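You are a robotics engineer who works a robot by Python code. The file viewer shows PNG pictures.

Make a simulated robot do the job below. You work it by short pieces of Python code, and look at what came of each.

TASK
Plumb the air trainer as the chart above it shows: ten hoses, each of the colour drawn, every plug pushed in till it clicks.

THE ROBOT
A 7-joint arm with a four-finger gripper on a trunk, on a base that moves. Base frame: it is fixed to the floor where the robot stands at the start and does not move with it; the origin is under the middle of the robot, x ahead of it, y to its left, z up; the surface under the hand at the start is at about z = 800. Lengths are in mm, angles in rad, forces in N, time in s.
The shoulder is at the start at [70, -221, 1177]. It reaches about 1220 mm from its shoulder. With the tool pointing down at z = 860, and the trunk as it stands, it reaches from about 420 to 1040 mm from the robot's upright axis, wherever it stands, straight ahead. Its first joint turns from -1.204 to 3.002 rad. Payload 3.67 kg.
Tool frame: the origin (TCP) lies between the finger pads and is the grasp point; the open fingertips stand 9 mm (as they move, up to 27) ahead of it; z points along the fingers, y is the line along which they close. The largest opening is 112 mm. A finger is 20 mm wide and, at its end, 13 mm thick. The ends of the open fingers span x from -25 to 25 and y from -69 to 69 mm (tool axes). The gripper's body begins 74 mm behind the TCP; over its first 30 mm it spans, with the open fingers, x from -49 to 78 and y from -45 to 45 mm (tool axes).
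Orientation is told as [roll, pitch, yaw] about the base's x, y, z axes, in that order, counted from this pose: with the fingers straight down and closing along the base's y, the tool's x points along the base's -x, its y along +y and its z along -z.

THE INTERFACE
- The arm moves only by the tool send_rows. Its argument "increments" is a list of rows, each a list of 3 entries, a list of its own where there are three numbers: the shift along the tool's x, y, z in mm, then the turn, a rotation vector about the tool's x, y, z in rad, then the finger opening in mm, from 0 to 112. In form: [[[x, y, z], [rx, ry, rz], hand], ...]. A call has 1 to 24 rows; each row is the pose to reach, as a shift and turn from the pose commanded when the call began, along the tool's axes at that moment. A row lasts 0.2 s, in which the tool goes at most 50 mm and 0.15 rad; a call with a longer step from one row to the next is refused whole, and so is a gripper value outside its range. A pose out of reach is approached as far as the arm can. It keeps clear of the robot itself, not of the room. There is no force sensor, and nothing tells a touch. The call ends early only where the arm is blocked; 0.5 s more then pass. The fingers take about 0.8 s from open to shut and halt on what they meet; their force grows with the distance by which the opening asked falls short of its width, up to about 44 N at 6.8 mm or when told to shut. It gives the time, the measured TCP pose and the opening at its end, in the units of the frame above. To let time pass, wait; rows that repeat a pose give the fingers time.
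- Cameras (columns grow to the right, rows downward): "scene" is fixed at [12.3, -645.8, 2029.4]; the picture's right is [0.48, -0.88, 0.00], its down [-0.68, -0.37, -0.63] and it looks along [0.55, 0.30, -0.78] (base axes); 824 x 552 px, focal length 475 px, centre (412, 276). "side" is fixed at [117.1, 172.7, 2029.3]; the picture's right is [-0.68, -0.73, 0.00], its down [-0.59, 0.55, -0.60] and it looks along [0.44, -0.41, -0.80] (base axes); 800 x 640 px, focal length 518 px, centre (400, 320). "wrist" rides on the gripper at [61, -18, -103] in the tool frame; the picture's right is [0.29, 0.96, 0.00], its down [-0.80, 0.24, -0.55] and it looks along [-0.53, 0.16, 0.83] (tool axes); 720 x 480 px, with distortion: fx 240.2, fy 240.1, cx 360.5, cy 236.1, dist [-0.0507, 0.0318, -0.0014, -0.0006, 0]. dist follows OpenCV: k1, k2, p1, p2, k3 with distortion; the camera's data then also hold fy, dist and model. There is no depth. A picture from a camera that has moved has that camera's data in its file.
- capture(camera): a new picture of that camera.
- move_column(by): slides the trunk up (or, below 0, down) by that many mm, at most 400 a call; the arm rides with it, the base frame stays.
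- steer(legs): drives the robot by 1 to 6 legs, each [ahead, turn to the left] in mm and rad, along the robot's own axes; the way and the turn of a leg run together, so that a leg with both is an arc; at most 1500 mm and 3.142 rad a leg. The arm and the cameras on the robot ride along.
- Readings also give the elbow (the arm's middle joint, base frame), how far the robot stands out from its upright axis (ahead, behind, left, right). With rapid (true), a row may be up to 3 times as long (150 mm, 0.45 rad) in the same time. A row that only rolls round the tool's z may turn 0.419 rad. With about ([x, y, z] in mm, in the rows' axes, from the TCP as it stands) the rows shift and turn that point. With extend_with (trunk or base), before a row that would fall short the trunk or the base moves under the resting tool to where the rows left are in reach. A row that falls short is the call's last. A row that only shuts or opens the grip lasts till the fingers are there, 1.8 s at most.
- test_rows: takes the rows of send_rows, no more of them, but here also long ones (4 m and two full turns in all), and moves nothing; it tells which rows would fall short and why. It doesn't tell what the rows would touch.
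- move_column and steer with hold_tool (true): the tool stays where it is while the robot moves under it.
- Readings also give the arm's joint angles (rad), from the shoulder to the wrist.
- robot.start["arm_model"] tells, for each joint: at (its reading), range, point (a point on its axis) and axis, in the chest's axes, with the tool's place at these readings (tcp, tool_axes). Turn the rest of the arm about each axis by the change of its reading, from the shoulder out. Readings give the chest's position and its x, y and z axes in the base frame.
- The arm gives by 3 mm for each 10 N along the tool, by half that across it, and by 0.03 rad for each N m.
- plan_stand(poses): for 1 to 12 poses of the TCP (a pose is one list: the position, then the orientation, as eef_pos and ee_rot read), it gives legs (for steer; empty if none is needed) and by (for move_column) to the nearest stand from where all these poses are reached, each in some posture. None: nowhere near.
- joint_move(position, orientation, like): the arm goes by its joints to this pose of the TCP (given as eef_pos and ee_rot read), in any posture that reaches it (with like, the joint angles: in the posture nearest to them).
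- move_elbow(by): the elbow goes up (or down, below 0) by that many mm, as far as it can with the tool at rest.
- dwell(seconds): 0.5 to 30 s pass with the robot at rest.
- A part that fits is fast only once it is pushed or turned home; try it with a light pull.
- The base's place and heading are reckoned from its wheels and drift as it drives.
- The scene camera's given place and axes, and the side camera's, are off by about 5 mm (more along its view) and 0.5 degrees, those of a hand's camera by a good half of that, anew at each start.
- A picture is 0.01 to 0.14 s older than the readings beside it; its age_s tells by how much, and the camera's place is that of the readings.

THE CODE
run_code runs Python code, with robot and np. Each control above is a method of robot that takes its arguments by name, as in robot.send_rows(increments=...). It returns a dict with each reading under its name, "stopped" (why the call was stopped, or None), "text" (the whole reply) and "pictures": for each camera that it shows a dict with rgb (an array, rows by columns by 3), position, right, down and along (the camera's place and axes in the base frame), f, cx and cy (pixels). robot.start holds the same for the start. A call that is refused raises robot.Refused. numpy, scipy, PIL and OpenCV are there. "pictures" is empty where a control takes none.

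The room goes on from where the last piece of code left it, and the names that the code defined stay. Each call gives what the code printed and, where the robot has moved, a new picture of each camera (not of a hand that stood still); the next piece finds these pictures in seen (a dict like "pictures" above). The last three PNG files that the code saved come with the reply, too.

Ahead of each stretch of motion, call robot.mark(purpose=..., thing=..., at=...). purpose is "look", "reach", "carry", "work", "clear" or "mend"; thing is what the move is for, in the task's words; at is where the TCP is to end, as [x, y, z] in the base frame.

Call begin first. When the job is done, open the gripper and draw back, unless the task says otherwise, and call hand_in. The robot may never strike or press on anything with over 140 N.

Request:
begin()

```text
The code runs in /workdir/runs/start0.
time: 0.0
eef_pos: [621.1, -136.3, 1474.8]
ee_rot: [-0.001, -0.002, 0.002]
finger_gap: 112.0
joint angles: [2.96, 0.29, 0.518, 1.562, -0.34, -1.56, 0.492]
elbow: [193.8, -351.5, 1666.8]
trunk travel left (down, up): [-625.0, 215.0]
robot x, y, heading: [2.5, 0.3, -0.002]
stands out: [674.0, 280.0, 300.0, 443.0]
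chest position: [-0.4, -0.7, 1176.8]
chest axes: [[1.0, 0.0, -0.0001], [0.0, 1.0, 0.0003], [0.0001, -0.0003, 1.0]]
at 0 s; pictures: scene, wrist, side
```

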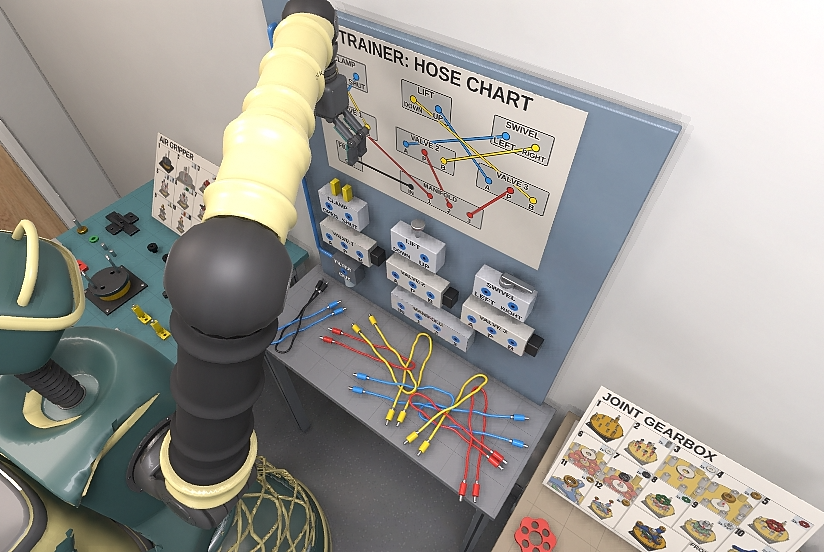

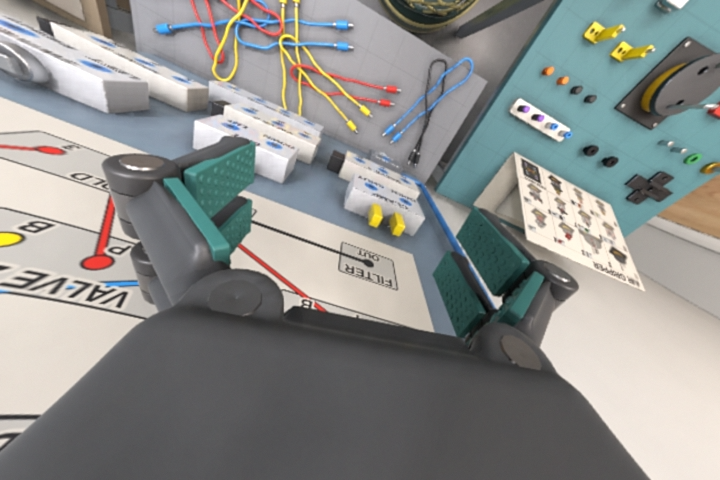

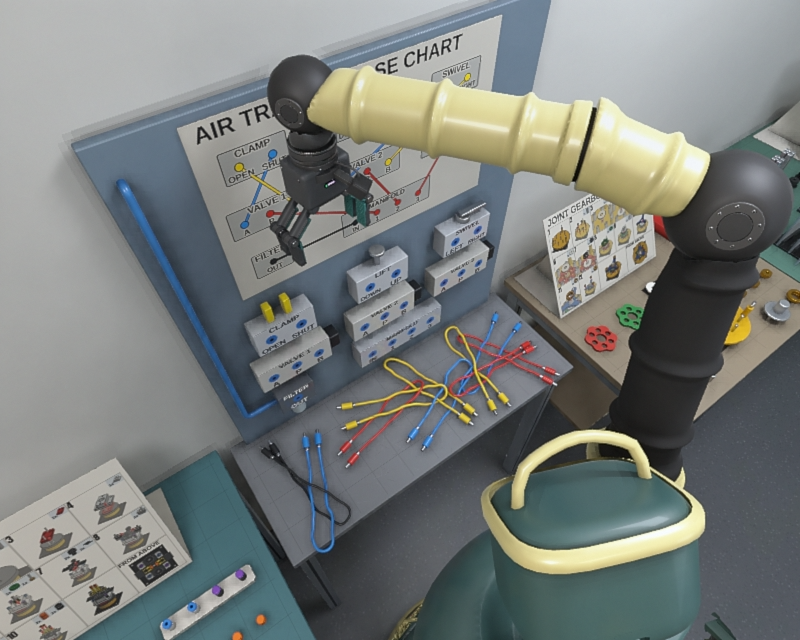

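```python
import cv2, os, json
from PIL import Image
print(robot.start.keys())
for k,v in robot.start.items():
    if k not in('pictures',): print(k, v)
for c,p in robot.start['pictures'].items():
    print(c,{k:v for k,v in p.items() if k!='rgb'})
def crop(img,x0,y0,x1,y1,s,name):
    a=img[y0:y1,x0:x1]
    a=cv2.resize(a,None,fx=s,fy=s,interpolation=cv2.INTER_CUBIC)
    Image.fromarray(a).save(name)
P0=robot.start['pictures']
crop(P0['scene']['rgb'],310,20,600,270,4,'a.png')
crop(P0['side']['rgb'],170,20,520,310,4,'b.png')
crop(P0['scene']['rgb'],260,170,570,520,4,'c.png')
print(os.getcwd())
```

```text
dict_keys(['stopped', 'text', 'time', 'eef_pos', 'ee_rot', 'finger_gap', 'joint angles', 'elbow', 'trunk travel left (down, up)', 'robot x, y, heading', 'stands out', 'chest position', 'chest axes', 'pictures', 'arm_model'])
stopped None
text time: 0.0
eef_pos: [621.1, -136.3, 1474.8]
ee_rot: [-0.001, -0.002, 0.002]
finger_gap: 112.0
joint angles: [2.96, 0.29, 0.518, 1.562, -0.34, -1.56, 0.492]
elbow: [193.8, -351.5, 1666.8]
trunk travel left (down, up): [-625.0, 215.0]
robot x, y, heading: [2.5, 0.3, -0.002]
stands out: [674.0, 280.0, 300.0, 443.0]
chest position: [-0.4, -0.7, 1176.8]
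chest axes: [[1.0, 0.0, -0.0001], [0.0, 1.0, 0.0003], [0.0001, -0.0003, 1.0]]
time 0.0
eef_pos [621.1, -136.3, 1474.8]
ee_rot [-0.001, -0.002, 0.002]
finger_gap 112.0
joint angles [2.96, 0.29, 0.518, 1.562, -0.34, -1.56, 0.492]
elbow [193.8, -351.5, 1666.8]
trunk travel left (down, up) [-625.0, 215.0]
robot x, y, heading [2.5, 0.3, -0.002]
stands out [674.0, 280.0, 300.0, 443.0]
chest position [-0.4, -0.7, 1176.8]
chest axes [[1.0, 0.0, -0.0001], [0.0, 1.0, 0.0003], [0.0001, -0.0003, 1.0]]
arm_model {'at': [2.96008, 0.2892, 0.51836, 1.56277, -0.33964, -1.56032, 0.49236], 'range': [[-1.15192, 2.96706], [-0.40143, 2.56563], [-2.56563, 2.56563], [0.03491, 2.51327], [-2.86234, 2.86234], [-2.00713, 2.00713], [-3.00197, 3.00197]], 'point': [[69.9, -135.8, 0.1], [69.9, -221.1, 0.2], [96.8, -265.5, 147.2], [192.0, -351.9, 489.8], [333.4, -289.8, 522.7], [621.0, -135.6, 519.3], [621.0, -135.6, 464.3]], 'axis': [[0.0, -1.0, 0.0003], [0.9836, -0.0001, -0.1805], [0.173, -0.2849, 0.9428], [-0.4427, 0.8326, 0.3328], [0.8812, 0.4726, -0.0103], [0.4726, -0.8813, 0.0004], [0.0002, -0.0003, -1.0]], 'slides': [False, False, False, False, False, False, False], 'tcp': [621.1, -135.6, 297.8], 'tool_axes': [[-1.0, 0.0, -0.0002], [0.0, 1.0, -0.0003], [0.0002, -0.0003, -1.0]]}
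scene {'position': array([  12.3, -645.8, 2029.4]), 'right': array([ 0.4812, -0.8766,  0.    ]), 'down': array([-0.6812, -0.3739, -0.6295]), 'along': array([ 0.5518,  0.3029, -0.777 ]), 'f': 475.0, 'cx': 412.0, 'cy': 276.0, 'age_s': 0.034}
wrist {'position': array([ 558.9, -154.8, 1578.2]), 'right': array([-0.2883,  0.9575,  0.0015]), 'down': array([0.7974, 0.2391, 0.554 ]), 'along': array([ 0.5301,  0.161 , -0.8326]), 'f': 240.2, 'cx': 360.5, 'cy': 236.1, 'fy': 240.1, 'dist': array([-0.0507,  0.0318, -0.0014, -0.0006,  0.    ]), 'model': 'radial', 'age_s': 0.035}
side {'position': array([ 117.1,  172.7, 2029.3]), 'right': array([-0.6821, -0.7313,  0.    ]), 'down': array([-0.5852,  0.5458, -0.5997]), 'along': array([ 0.4386, -0.4091, -0.8002]), 'f': 517.9, 'cx': 400.0, 'cy': 320.0, 'age_s': 0.024}
/workdir/runs/start0
at 0 s; pictures: a.png, b.png, c.png
```

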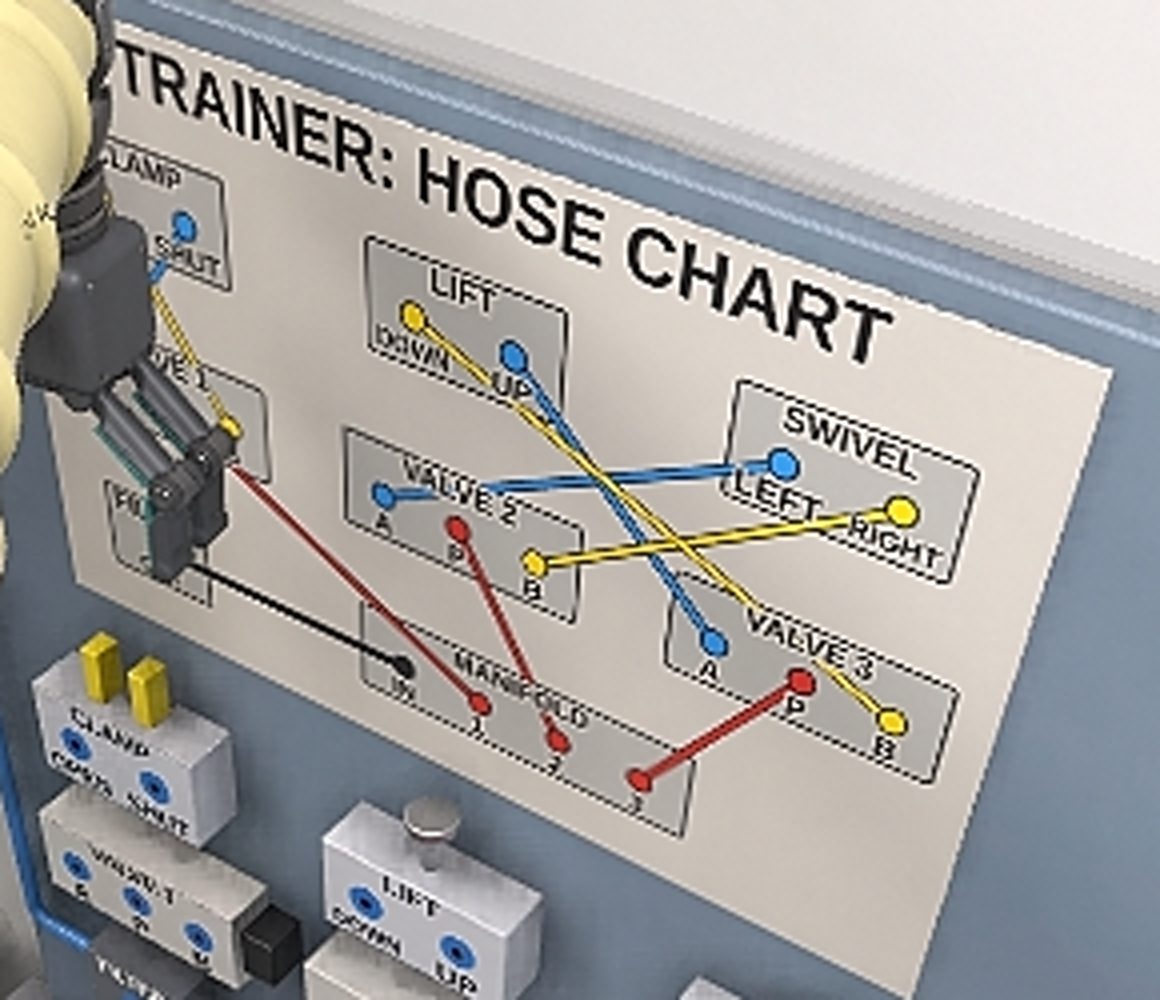

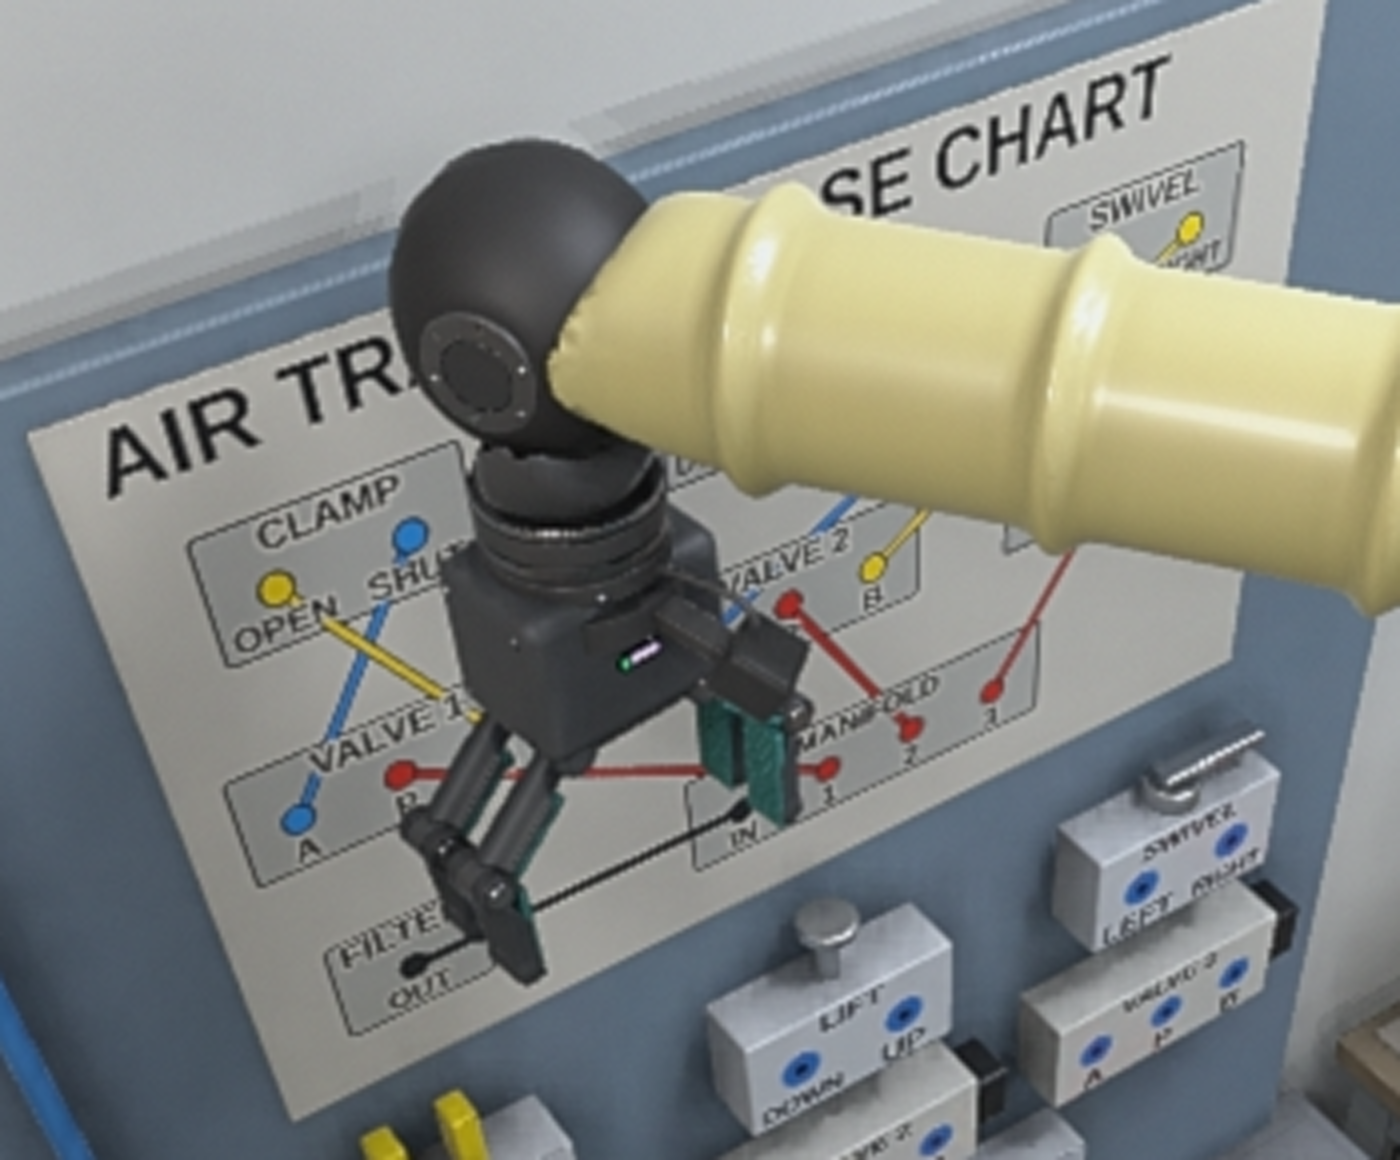

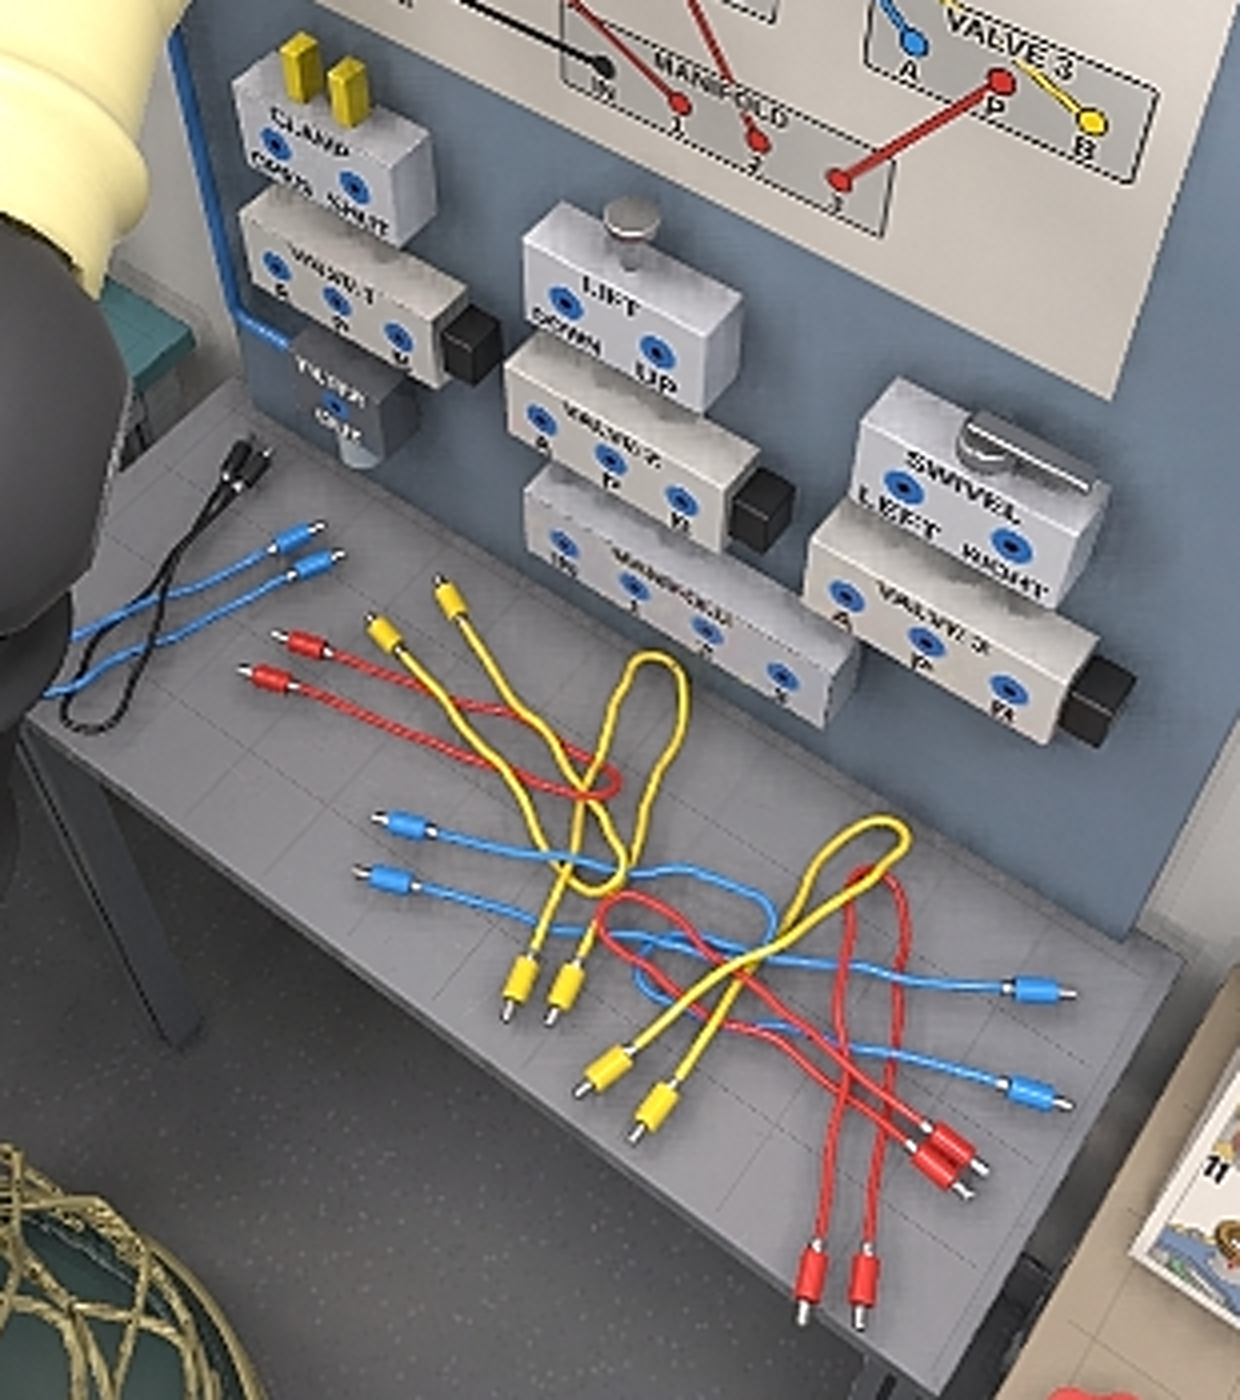

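```python
crop(P0['side']['rgb'],220,290,590,570,4,'a.png')
crop(P0['side']['rgb'],230,190,510,430,5,'b.png')
crop(P0['wrist']['rgb'],130,0,500,250,4,'c.png')
```

```text
at 0 s; pictures: a.png, b.png, c.png
```

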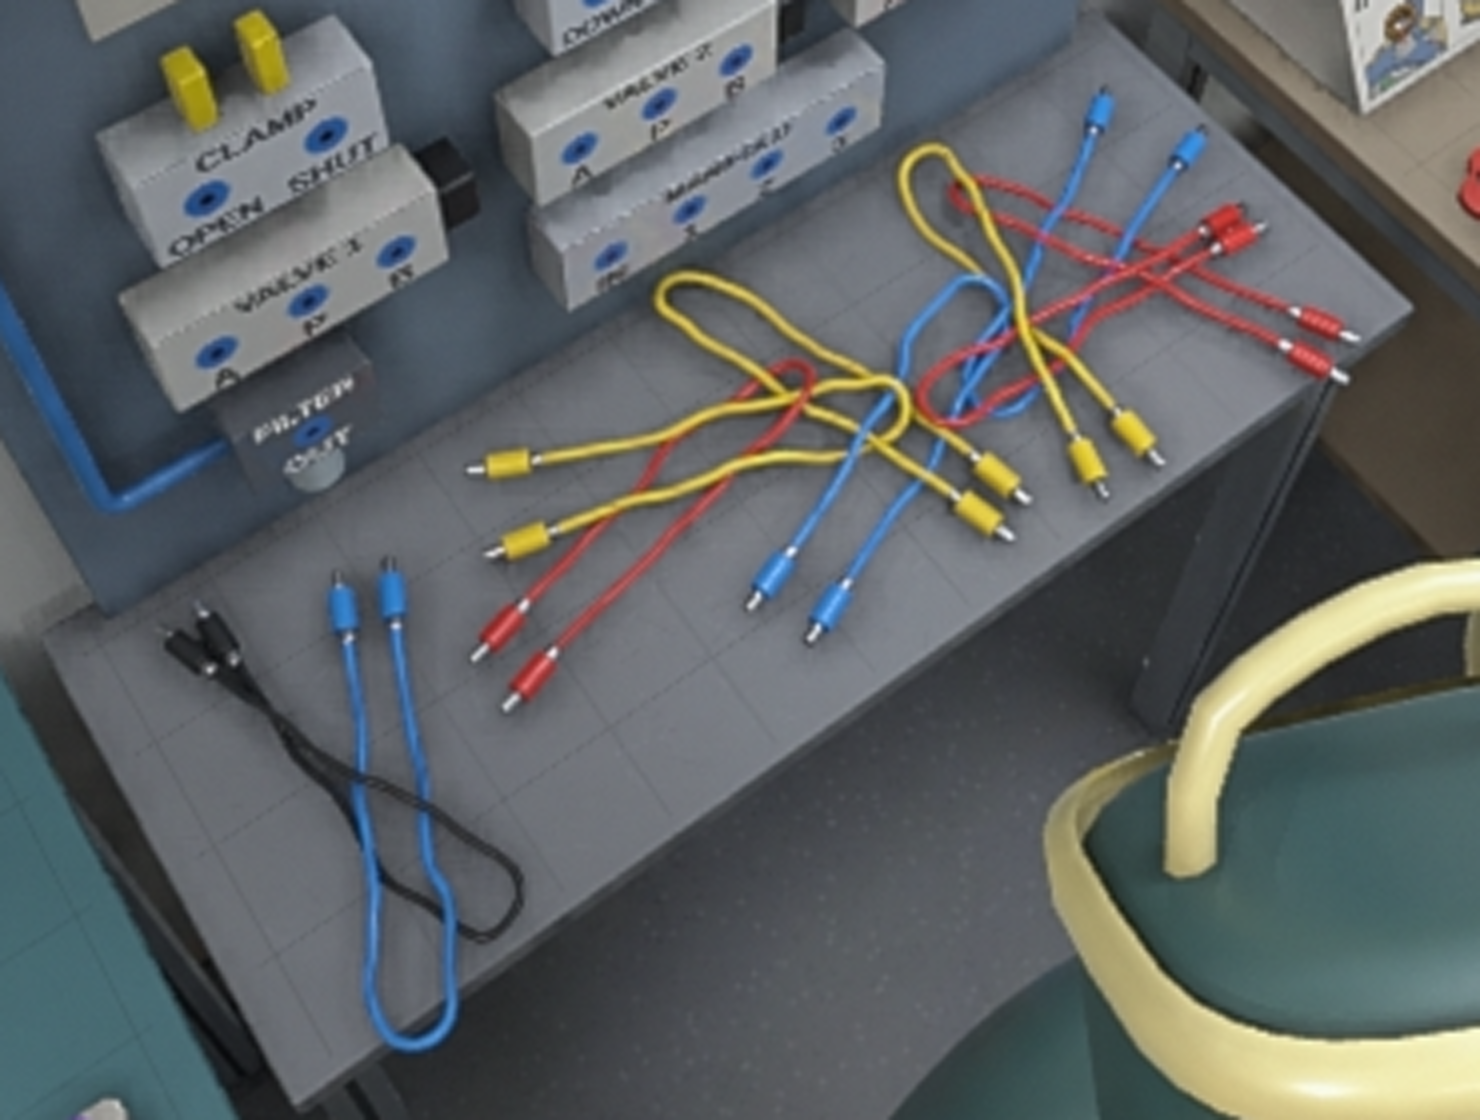

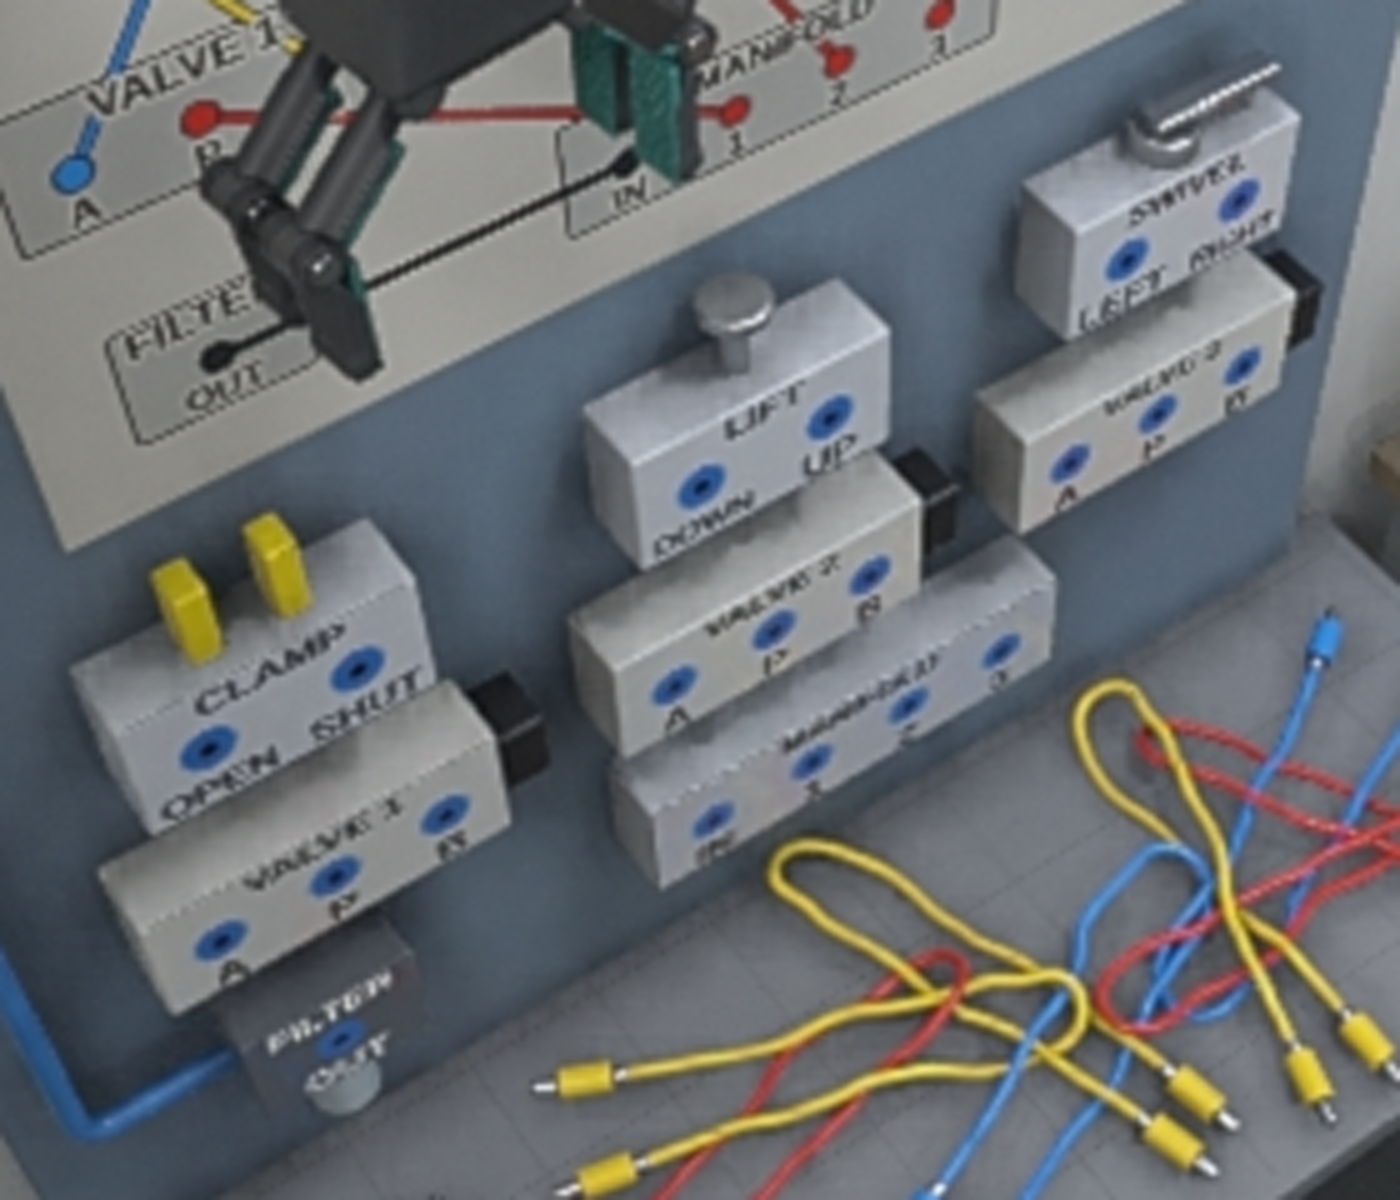

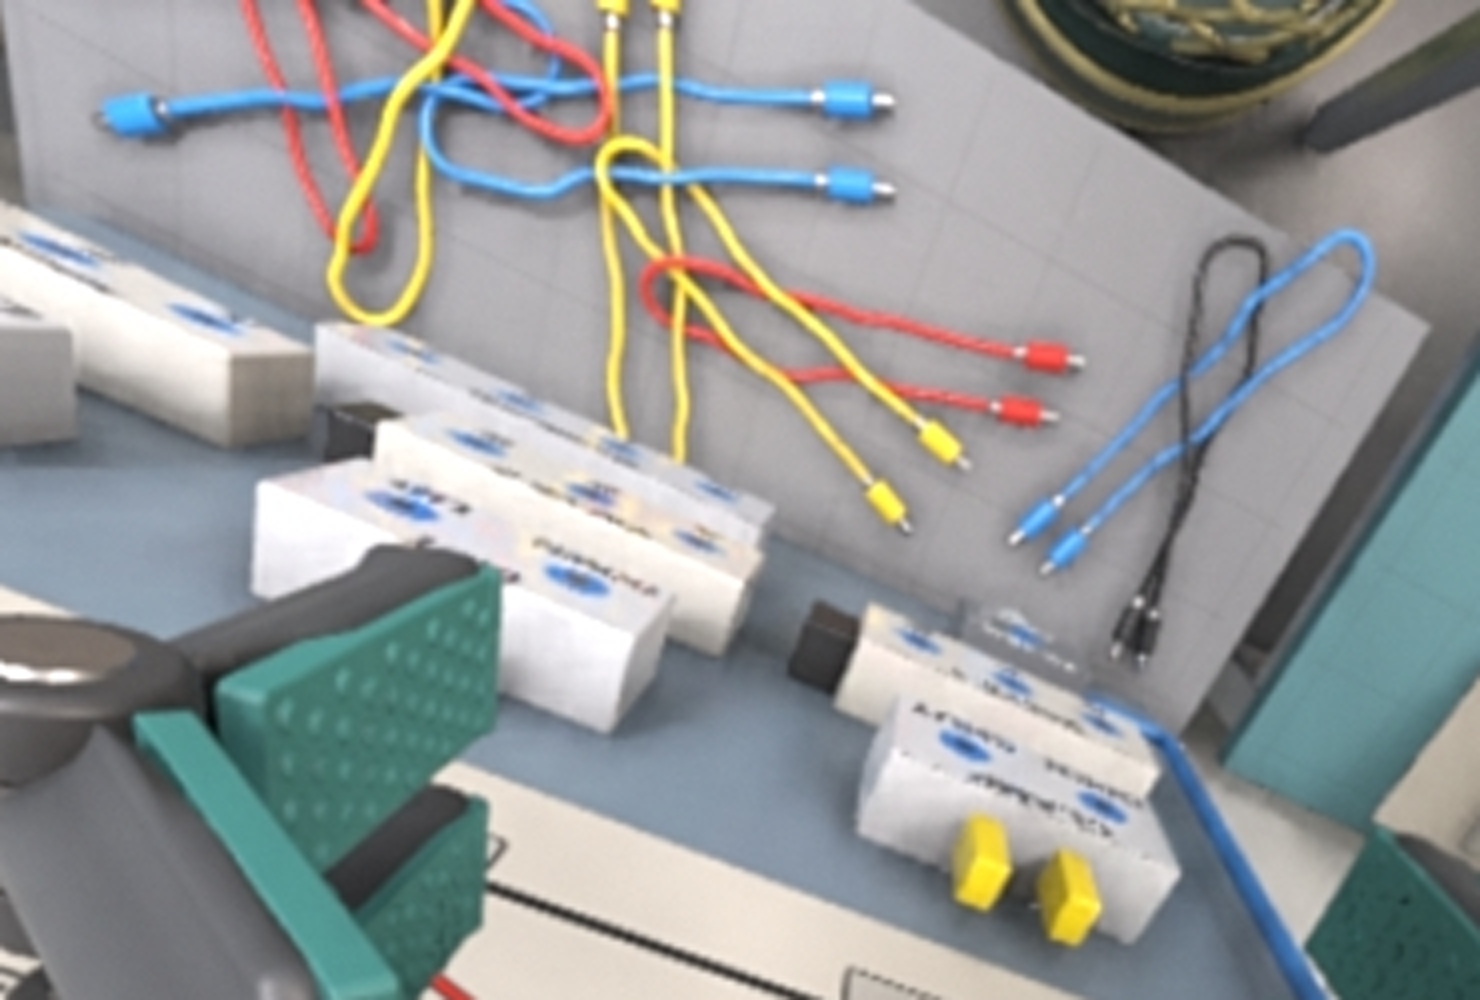

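```python
from scipy.spatial.transform import Rotation as Rot
from scipy.optimize import least_squares
np.set_printoptions(precision=2,suppress=True,linewidth=160)
def camR(p):
    R=np.array([p['right'],p['down'],p['along']],float)
    u,s,vt=np.linalg.svd(R); return u@vt
def proj(p,X):
    X=np.atleast_2d(np.array(X,float))
    c=(X-p['position'])@camR(p).T
    x=c[:,0]/c[:,2]; y=c[:,1]/c[:,2]
    if 'dist' in p and p['dist'] is not None:
        k1,k2,p1,p2,k3=p['dist']; r2=x*x+y*y
        f=1+k1*r2+k2*r2*r2+k3*r2**3
        x,y=x*f+2*p1*x*y+p2*(r2+2*x*x), y*f+p1*(r2+2*y*y)+2*p2*x*y
    o=np.stack([p['f']*x+p['cx'],p.get('fy',p['f'])*y+p['cy']],1)
    return o[0] if len(o)==1 else o
def ray(p,uv):
    x=(uv[0]-p['cx'])/p['f']; y=(uv[1]-p['cy'])/p.get('fy',p['f'])
    if 'dist' in p and p['dist'] is not None:
        k1,k2,p1,p2,k3=p['dist']; x0,y0=x,y
        for i in range(40):
            r2=x*x+y*y; f=1+k1*r2+k2*r2*r2+k3*r2**3
            x,y=(x0-2*p1*x*y-p2*(r2+2*x*x))/f,(y0-p1*(r2+2*y*y)-2*p2*x*y)/f
    d=camR(p).T@np.array([x,y,1.]); return np.array(p['position'],float),d/np.linalg.norm(d)
def tri(obs):
    A=np.zeros((3,3));b=np.zeros(3)
    rs=[ray(p,uv) for p,uv in obs]
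    for o,d in rs:
        M=np.eye(3)-np.outer(d,d);A+=M;b+=M@o
    X=np.linalg.solve(A,b)
    return X,[np.linalg.norm(np.cross(X-o,d)) for o,d in rs]
def onplane(p,uv,n,c):
    o,d=ray(p,uv); n=np.array(n,float); t=(c-n@o)/(n@d); return o+t*d
def onz(p,uv,z): return onplane(p,uv,[0,0,1],z)
def uc(u,v,x0,y0,s): return np.array([(u+.5)/s-.5+x0,(v+.5)/s-.5+y0])
sc=lambda u,v: uc(u,v,260,170,4)
sb=lambda u,v: uc(u,v,230,190,5)
sa=lambda u,v: uc(u,v,220,290,4)
wc=lambda u,v: uc(u,v,130,0,4)
portpx={
'OPEN':(sc(276,145),sb(208,749)),'SHUT':(sc(354,187),sb(358,668)),
'1A':(sc(276,265),sb(221,941)),'1P':(sc(337,301),sb(335,876)),'1B':(sc(399,338),sb(445,814)),
'OUT':(sc(336,406),sb(341,1040)),
'DOWN':(sc(566,303),sb(701,486)),'UP':(sc(657,352),sb(829,417)),
'2A':(sc(541,420),sb(674,685)),'2P':(sc(611,461),sb(773,630)),'2B':(sc(682,502),sb(869,575)),
'IN':(sc(564,544),sb(713,820)),'M1':(sc(634,587),sb(811,763)),'M2':(sc(707,631),sb(907,706)),'M3':(sc(783,677),sb(1001,651)),
'LEFT':(sc(903,487),sb(1126,260)),'RIGHT':(sc(1012,546),sb(1239,200)),
'3A':(sc(847,597),sb(1070,463)),'3P':(sc(927,643),sb(1157,414)),'3B':(sc(1009,690),sb(1242,367))}
for k,(a,b) in portpx.items():
    X,e=tri([(P0['scene'],a),(P0['side'],b)]); print(k,X,np.round(e,1))
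plugpx={ # body centre scene, side ; tip scene, side
'Ka':(sc(236,461),sa(185,652)),'Kb':(sc(254,468),sa(218,634)),
'B1a':(sc(294,538),sa(343,607)),'B1b':(sc(315,565),sa(392,594)),
'R1a':(sc(305,645),sa(501,629)),'R1b':(sc(269,679),sa(531,678)),
'Y1a':(sc(450,599),sa(507,464)),'Y1b':(sc(384,634),sa(526,541)),
'B2a':(sc(405,825),sa(772,576)),'B2b':(sc(390,879),sa(831,607)),
'Y2a':(sc(520,979),sa(980,514)),'Y2b':(sc(566,986),sa(997,477)),
'Y3a':(sc(608,1068),sa(1088,464)),'Y3b':(sc(656,1106),sa(1136,434)),
'R2a':(sc(952,1148),sa(1224,219)),'R2b':(sc(935,1168),sa(1235,238)),
'R3a':(sc(812,1276),sa(1311,361)),'R3b':(sc(864,1280),sa(1321,324)),
'B3a':(sc(1037,990),sa(1100,110)),'B3b':(sc(1033,1093),sa(1188,149))}
for k,(a,b) in plugpx.items():
    X,e=tri([(P0['scene'],a),(P0['side'],b)]); print(k,X,np.round(e,1))
for a,b in [(sc(1187,960),sa(1105,15)),(sc(940,1395),sa(1413,308)),(sc(238,378),sa(42,637))]:
    print(tri([(P0['scene'],a),(P0['side'],b)]))
```

```text
OPEN [ 696.09  -32.13 1211.01] [3.4 3.4]
SHUT [ 687.42  -96.94 1211.89] [3.5 3.5]
1A [ 697.88  -10.82 1089.52] [3.3 3.3]
1P [ 691.93  -64.96 1087.67] [3.7 3.7]
1B [ 685.44 -118.87 1086.25] [4.2 4.2]
OUT [694.52 -45.8  962.67] [3.9 3.9]
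DOWN [ 668.54 -258.3  1208.62] [3.6 3.6]
UP [ 660.44 -323.13 1208.68] [3.6 3.6]
2A [ 670.36 -236.77 1085.9 ] [4.3 4.3]
2P [ 664.46 -291.31 1083.49] [4.3 4.3]
2B [ 657.71 -345.51 1083.38] [4.6 4.6]
IN [ 669.09 -251.91  960.64] [4.3 4.3]
M1 [ 662.02 -310.69  958.95] [4.4 4.4]
M2 [ 654.67 -370.12  958.59] [4.5 4.5]
M3 [ 647.04 -429.95  958.17] [4.5 4.5]
LEFT [ 640.49 -485.33 1206.34] [3.7 3.7]
RIGHT [ 632.37 -551.64 1205.76] [3.6 3.6]
3A [ 642.86 -464.49 1082.13] [4.4 4.4]
3P [ 636.36 -519.05 1081.32] [4.4 4.4]
3B [ 629.2  -573.08 1081.35] [4.1 4.1]
Ka [699.86  72.31 821.35] [6. 6.]
Kb [694.95  51.3  827.79] [3.9 3.9]
B1a [656.15 -15.11 826.01] [5.4 5.4]
B1b [643.66 -42.88 823.78] [5.1 5.1]
R1a [579.68 -77.72 823.99] [5.1 5.1]
R1b [542.89 -71.14 823.68] [5.4 5.4]
Y1a [ 664.67 -151.74  825.82] [4. 4.]
Y1b [ 613.69 -125.7   827.49] [4.4 4.4]
B2a [ 491.08 -223.41  824.06] [5.5 5.5]
B2b [ 451.85 -236.18  823.26] [5.3 5.3]
Y2a [ 432.71 -350.32  822.57] [4.6 4.6]
Y2b [ 443.91 -378.79  819.91] [4.4 4.4]
Y3a [ 409.94 -429.4   818.73] [4.7 4.7]
Y3b [ 402.61 -468.18  820.36] [4.6 4.6]
R2a [ 469.43 -643.17  821.17] [5.6 5.6]
R2b [ 454.7  -638.59  817.43] [6. 6.]
R3a [ 358.61 -598.09  817.51] [4.9 4.9]
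R3b [ 371.75 -626.5   817.3 ] [4.9 4.9]
B3a [ 592.5  -653.17  820.14] [5.5 5.5]
B3b [ 527.7  -675.34  816.77] [5.1 5.1]
(array([ 658.99, -733.55,  811.34]), [np.float64(0.12089460513306986), np.float64(0.1208946051326979)])
(array([ 338.6 , -691.42,  805.18]), [np.float64(5.1846638565101975), np.float64(5.184663856510327)])
(array([777.32, 130.2 , 809.03]), [np.float64(3.395577494232935), np.float64(3.395577494232889)])
at 0 s; pictures: none, as the robot has not moved
```

```python
crop(P0['wrist']['rgb'],90,120,330,330,5,'a.png')
crop(P0['wrist']['rgb'],410,190,600,380,6,'b.png')
crop(P0['side']['rgb'],250,45,400,280,6,'c.png')
```

```text
at 0 s; pictures: a.png, b.png, c.png
```

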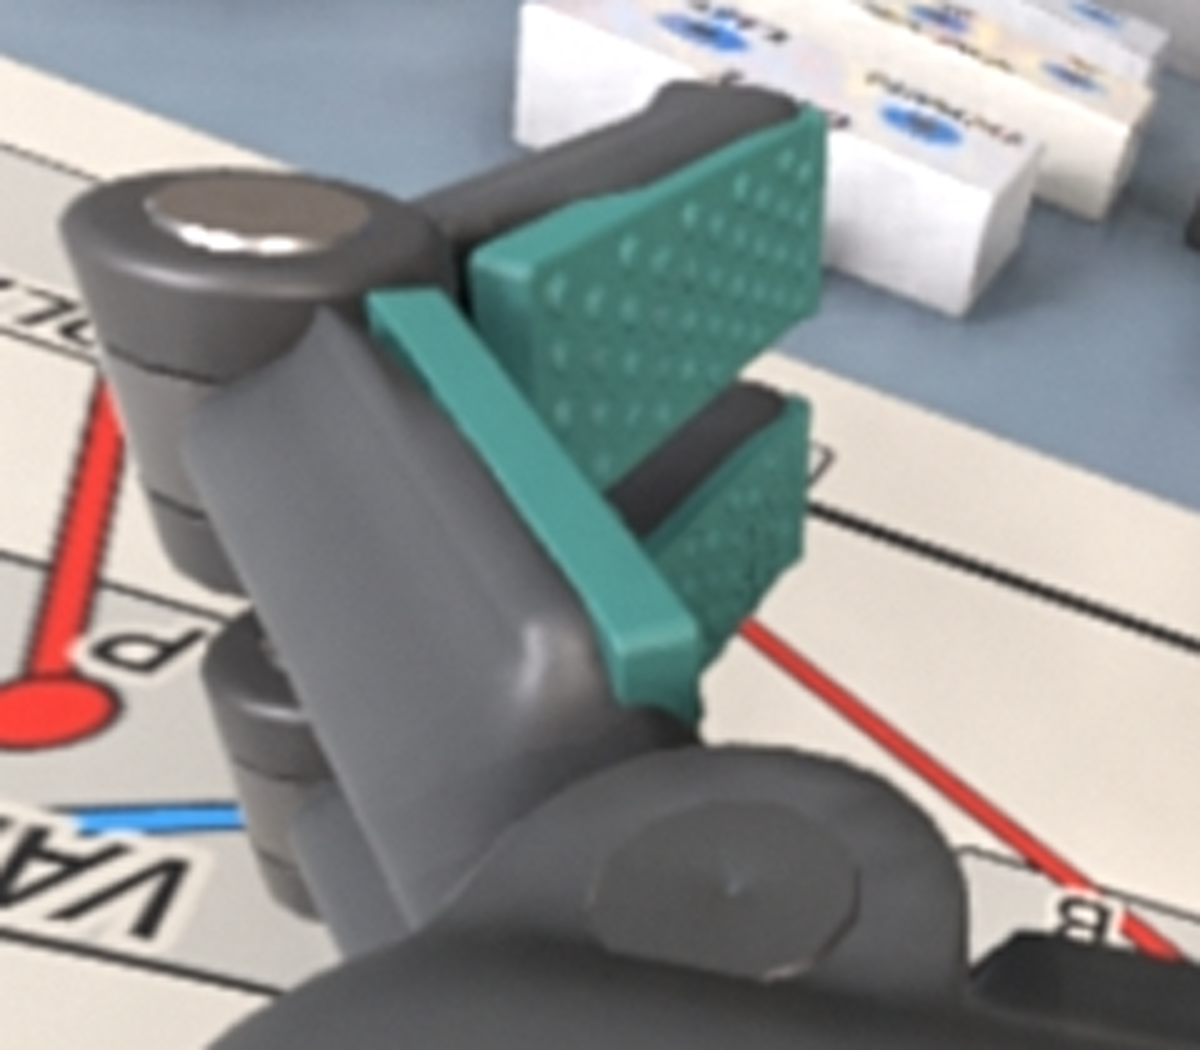

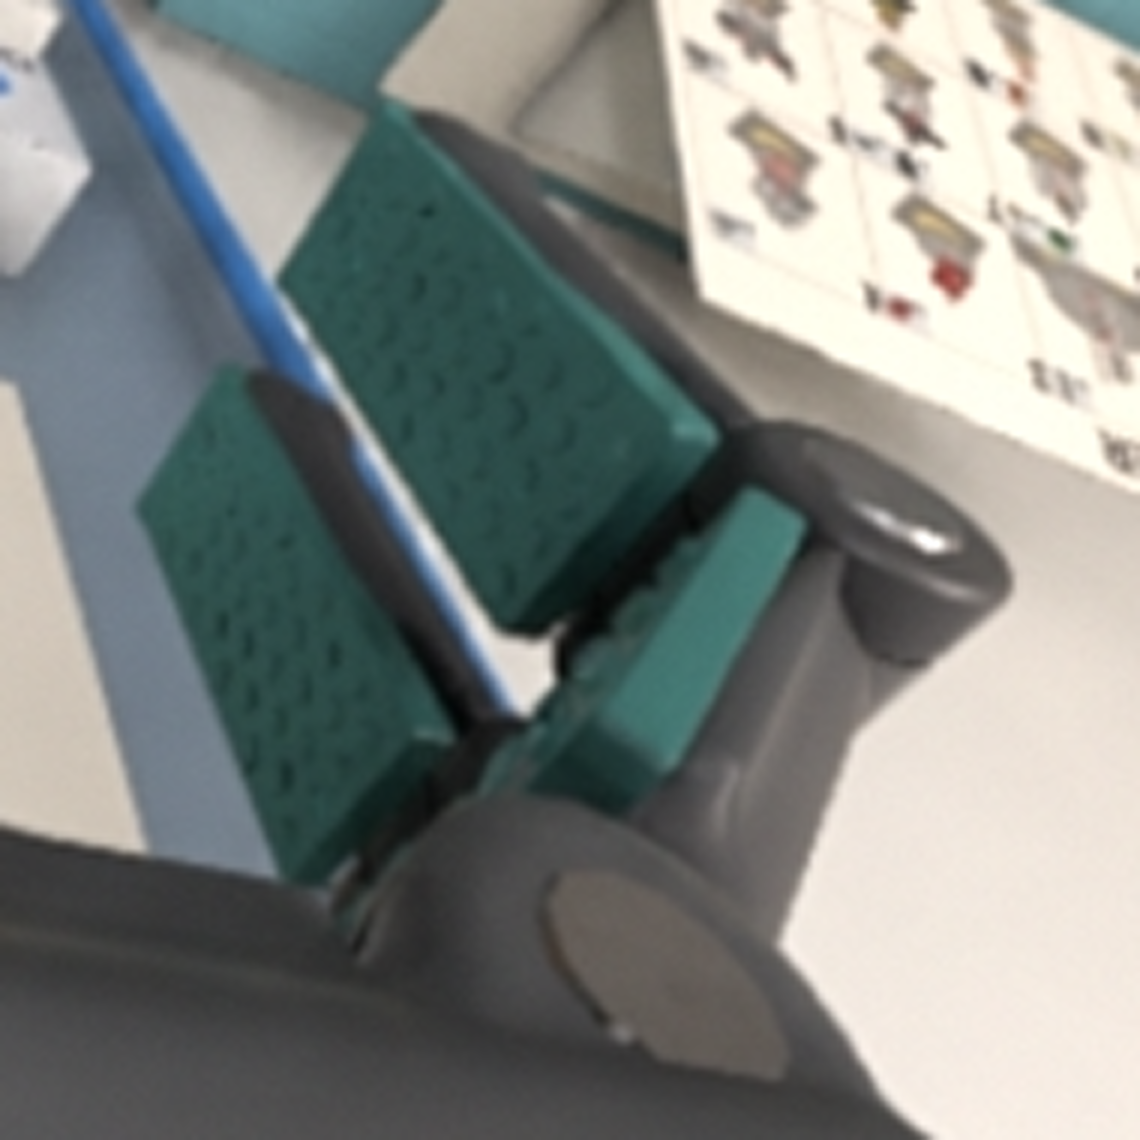

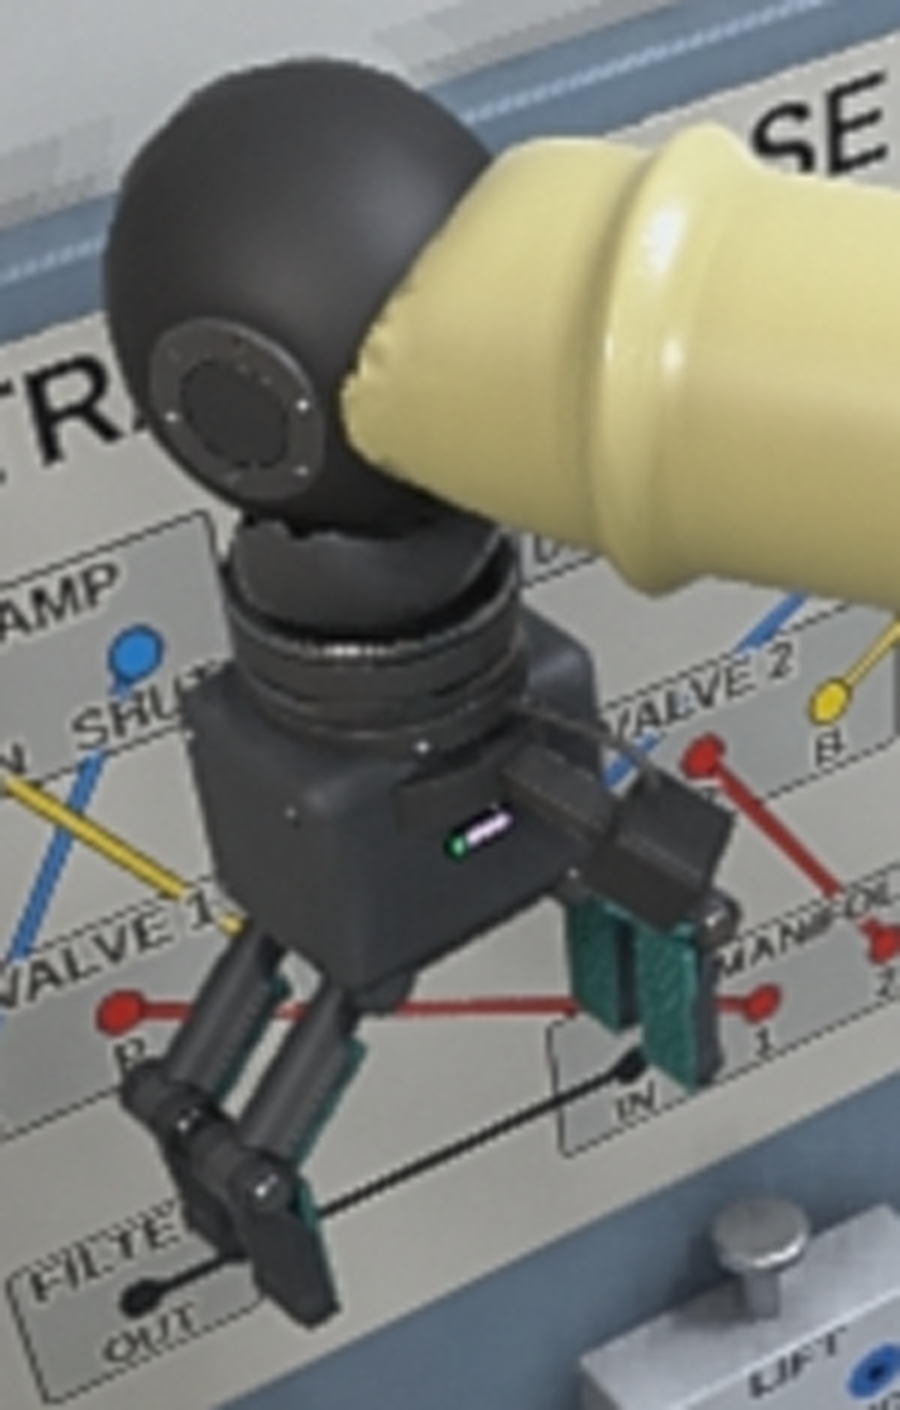

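```python
R0=np.diag([-1.,1,-1])
def Rtool(rpy): return Rot.from_euler('xyz',rpy).as_matrix()@R0
def rpy_of(R): return Rot.from_matrix(R@R0.T).as_euler('xyz')
st=robot.start
Rs=Rtool(st['ee_rot']); ps=np.array(st['eef_pos'])
W=P0['wrist']
WT=dict(W); WT['position']=Rs.T@(W['position']-ps)
for k in('right','down','along'): WT[k]=Rs.T@W[k]
print({k:np.round(WT[k],4).tolist() for k in('position','right','down','along')})
for nm,uv in [('near tip out',(826,112)),('near tip in',(820,315)),('far tip in',(808,403)),('far tip out',(803,552)),('near base out',(535,268))]:
    print(nm,onplane(WT,uc(*uv,90,120,5),[0,1,0],-56))
for nm,uv in [('near tip out',(383,105)),('near tip in',(278,280)),('far tip in',(220,368)),('far tip out',(135,510)),('near base out',(672,435)),('near base in',(503,630)),('far base in',(415,740)),('far base out',(287,880))]:
    print(nm,onplane(WT,uc(*uv,410,190,6),[0,1,0],56))
# body corners in side view
S=P0['side']
def ov(p,pts,x0,y0,x1,y1,s,name,lines=()):
    a=cv2.resize(p['rgb'][y0:y1,x0:x1],None,fx=s,fy=s,interpolation=cv2.INTER_CUBIC).copy()
    f=lambda X: tuple(int(round(t)) for t in ((proj(p,X)-[x0,y0]+.5)*s-.5))
    for X in pts: cv2.circle(a,f(X),3,(0,255,0),-1)
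    for A,B in lines: cv2.line(a,f(A),f(B),(255,0,255),1)
    if name: Image.fromarray(a).save(name)
    return a
T=lambda v: ps+Rs@np.array(v,float)
L=[]
for z in(-74,-104,-150):
    q=[(-49,-45),(-49,45),(30,45),(30,-45)]
    for i in range(4): L.append((T([*q[i],z]),T([*q[(i+1)%4],z])))
pts=[T([x,y,9]) for x in(-25,25) for y in(-56,56)]+[T([0,0,-221.5]),T([61,-18,-103])]
ov(S,pts,250,45,400,280,6,'c.png',L)
ov(P0['scene'],pts,290,0,400,180,7,'b.png',L)
# block corners
for nm,a,b in [('lift TL',sc(524,241),sb(637,458)),('lift TR',sc(708,336),sb(888,328)),('lift BR',sc(703,410),sb(888,440)),('lift BL',sc(527,318),sb(645,568)),('lift back TR',sc(742,295),sb(838,279)),('lift back TL',sc(563,202),sb(585,410)),
 ('v2 TL',sc(505,364),sb(616,663)),('v2 TR',sc(728,490),sb(918,497)),('v2 BR',sc(723,553),sb(918,590)),('v2 BL',sc(508,425),sb(622,757)),
 ('m TL',sc(524,492),sb(655,815)),('m TR',sc(830,672),sb(1054,577)),('m BR',sc(823,727),sb(1052,655)),('m BL',sc(526,548),sb(662,887))]:
    print(nm,tri([(P0['scene'],a),(P0['side'],b)])[0])
```

```text
{'position': [62.03, -18.4791, -103.5058], 'right': [0.2864, 0.9581, -0.003], 'down': [-0.799, 0.237, -0.5526], 'along': [-0.5288, 0.1608, 0.8335]}
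near tip out [ 26.62 -56.     6.36]
near tip in [  6.5  -56.     7.92]
far tip in [ -2.32 -56.     5.91]
far tip out [-21.2  -56.     6.69]
near base out [ 27.93 -56.   -38.47]
near tip out [24.57 56.   10.55]
near tip in [ 5.31 56.   10.23]
far tip in [-6.09 56.   10.78]
far tip out [-25.53  56.    10.31]
near base out [ 24.72  56.   -35.37]
near base in [  6.47  56.   -35.31]
far base in [ -5.01  56.   -35.8 ]
far base out [-23.39  56.   -35.45]
lift TL [ 671.54 -229.79 1244.84]
lift TR [ 658.71 -355.3  1241.35]
lift BR [ 657.99 -354.53 1174.43]
lift BL [ 672.24 -228.39 1176.21]
lift back TR [ 693.64 -358.73 1242.89]
lift back TL [ 709.78 -232.92 1242.57]
v2 TL [ 674.09 -209.77 1122.8 ]
v2 TR [ 657.37 -375.85 1115.41]
v2 BR [ 656.26 -375.86 1048.98]
v2 BL [ 675.5  -206.79 1055.34]
m TL [ 671.85 -219.56  996.06]
m TR [ 643.24 -461.97  995.19]
m BR [ 641.32 -463.98  929.77]
m BL [ 671.57 -219.11  931.04]
at 0 s; pictures: c.png, b.png
```

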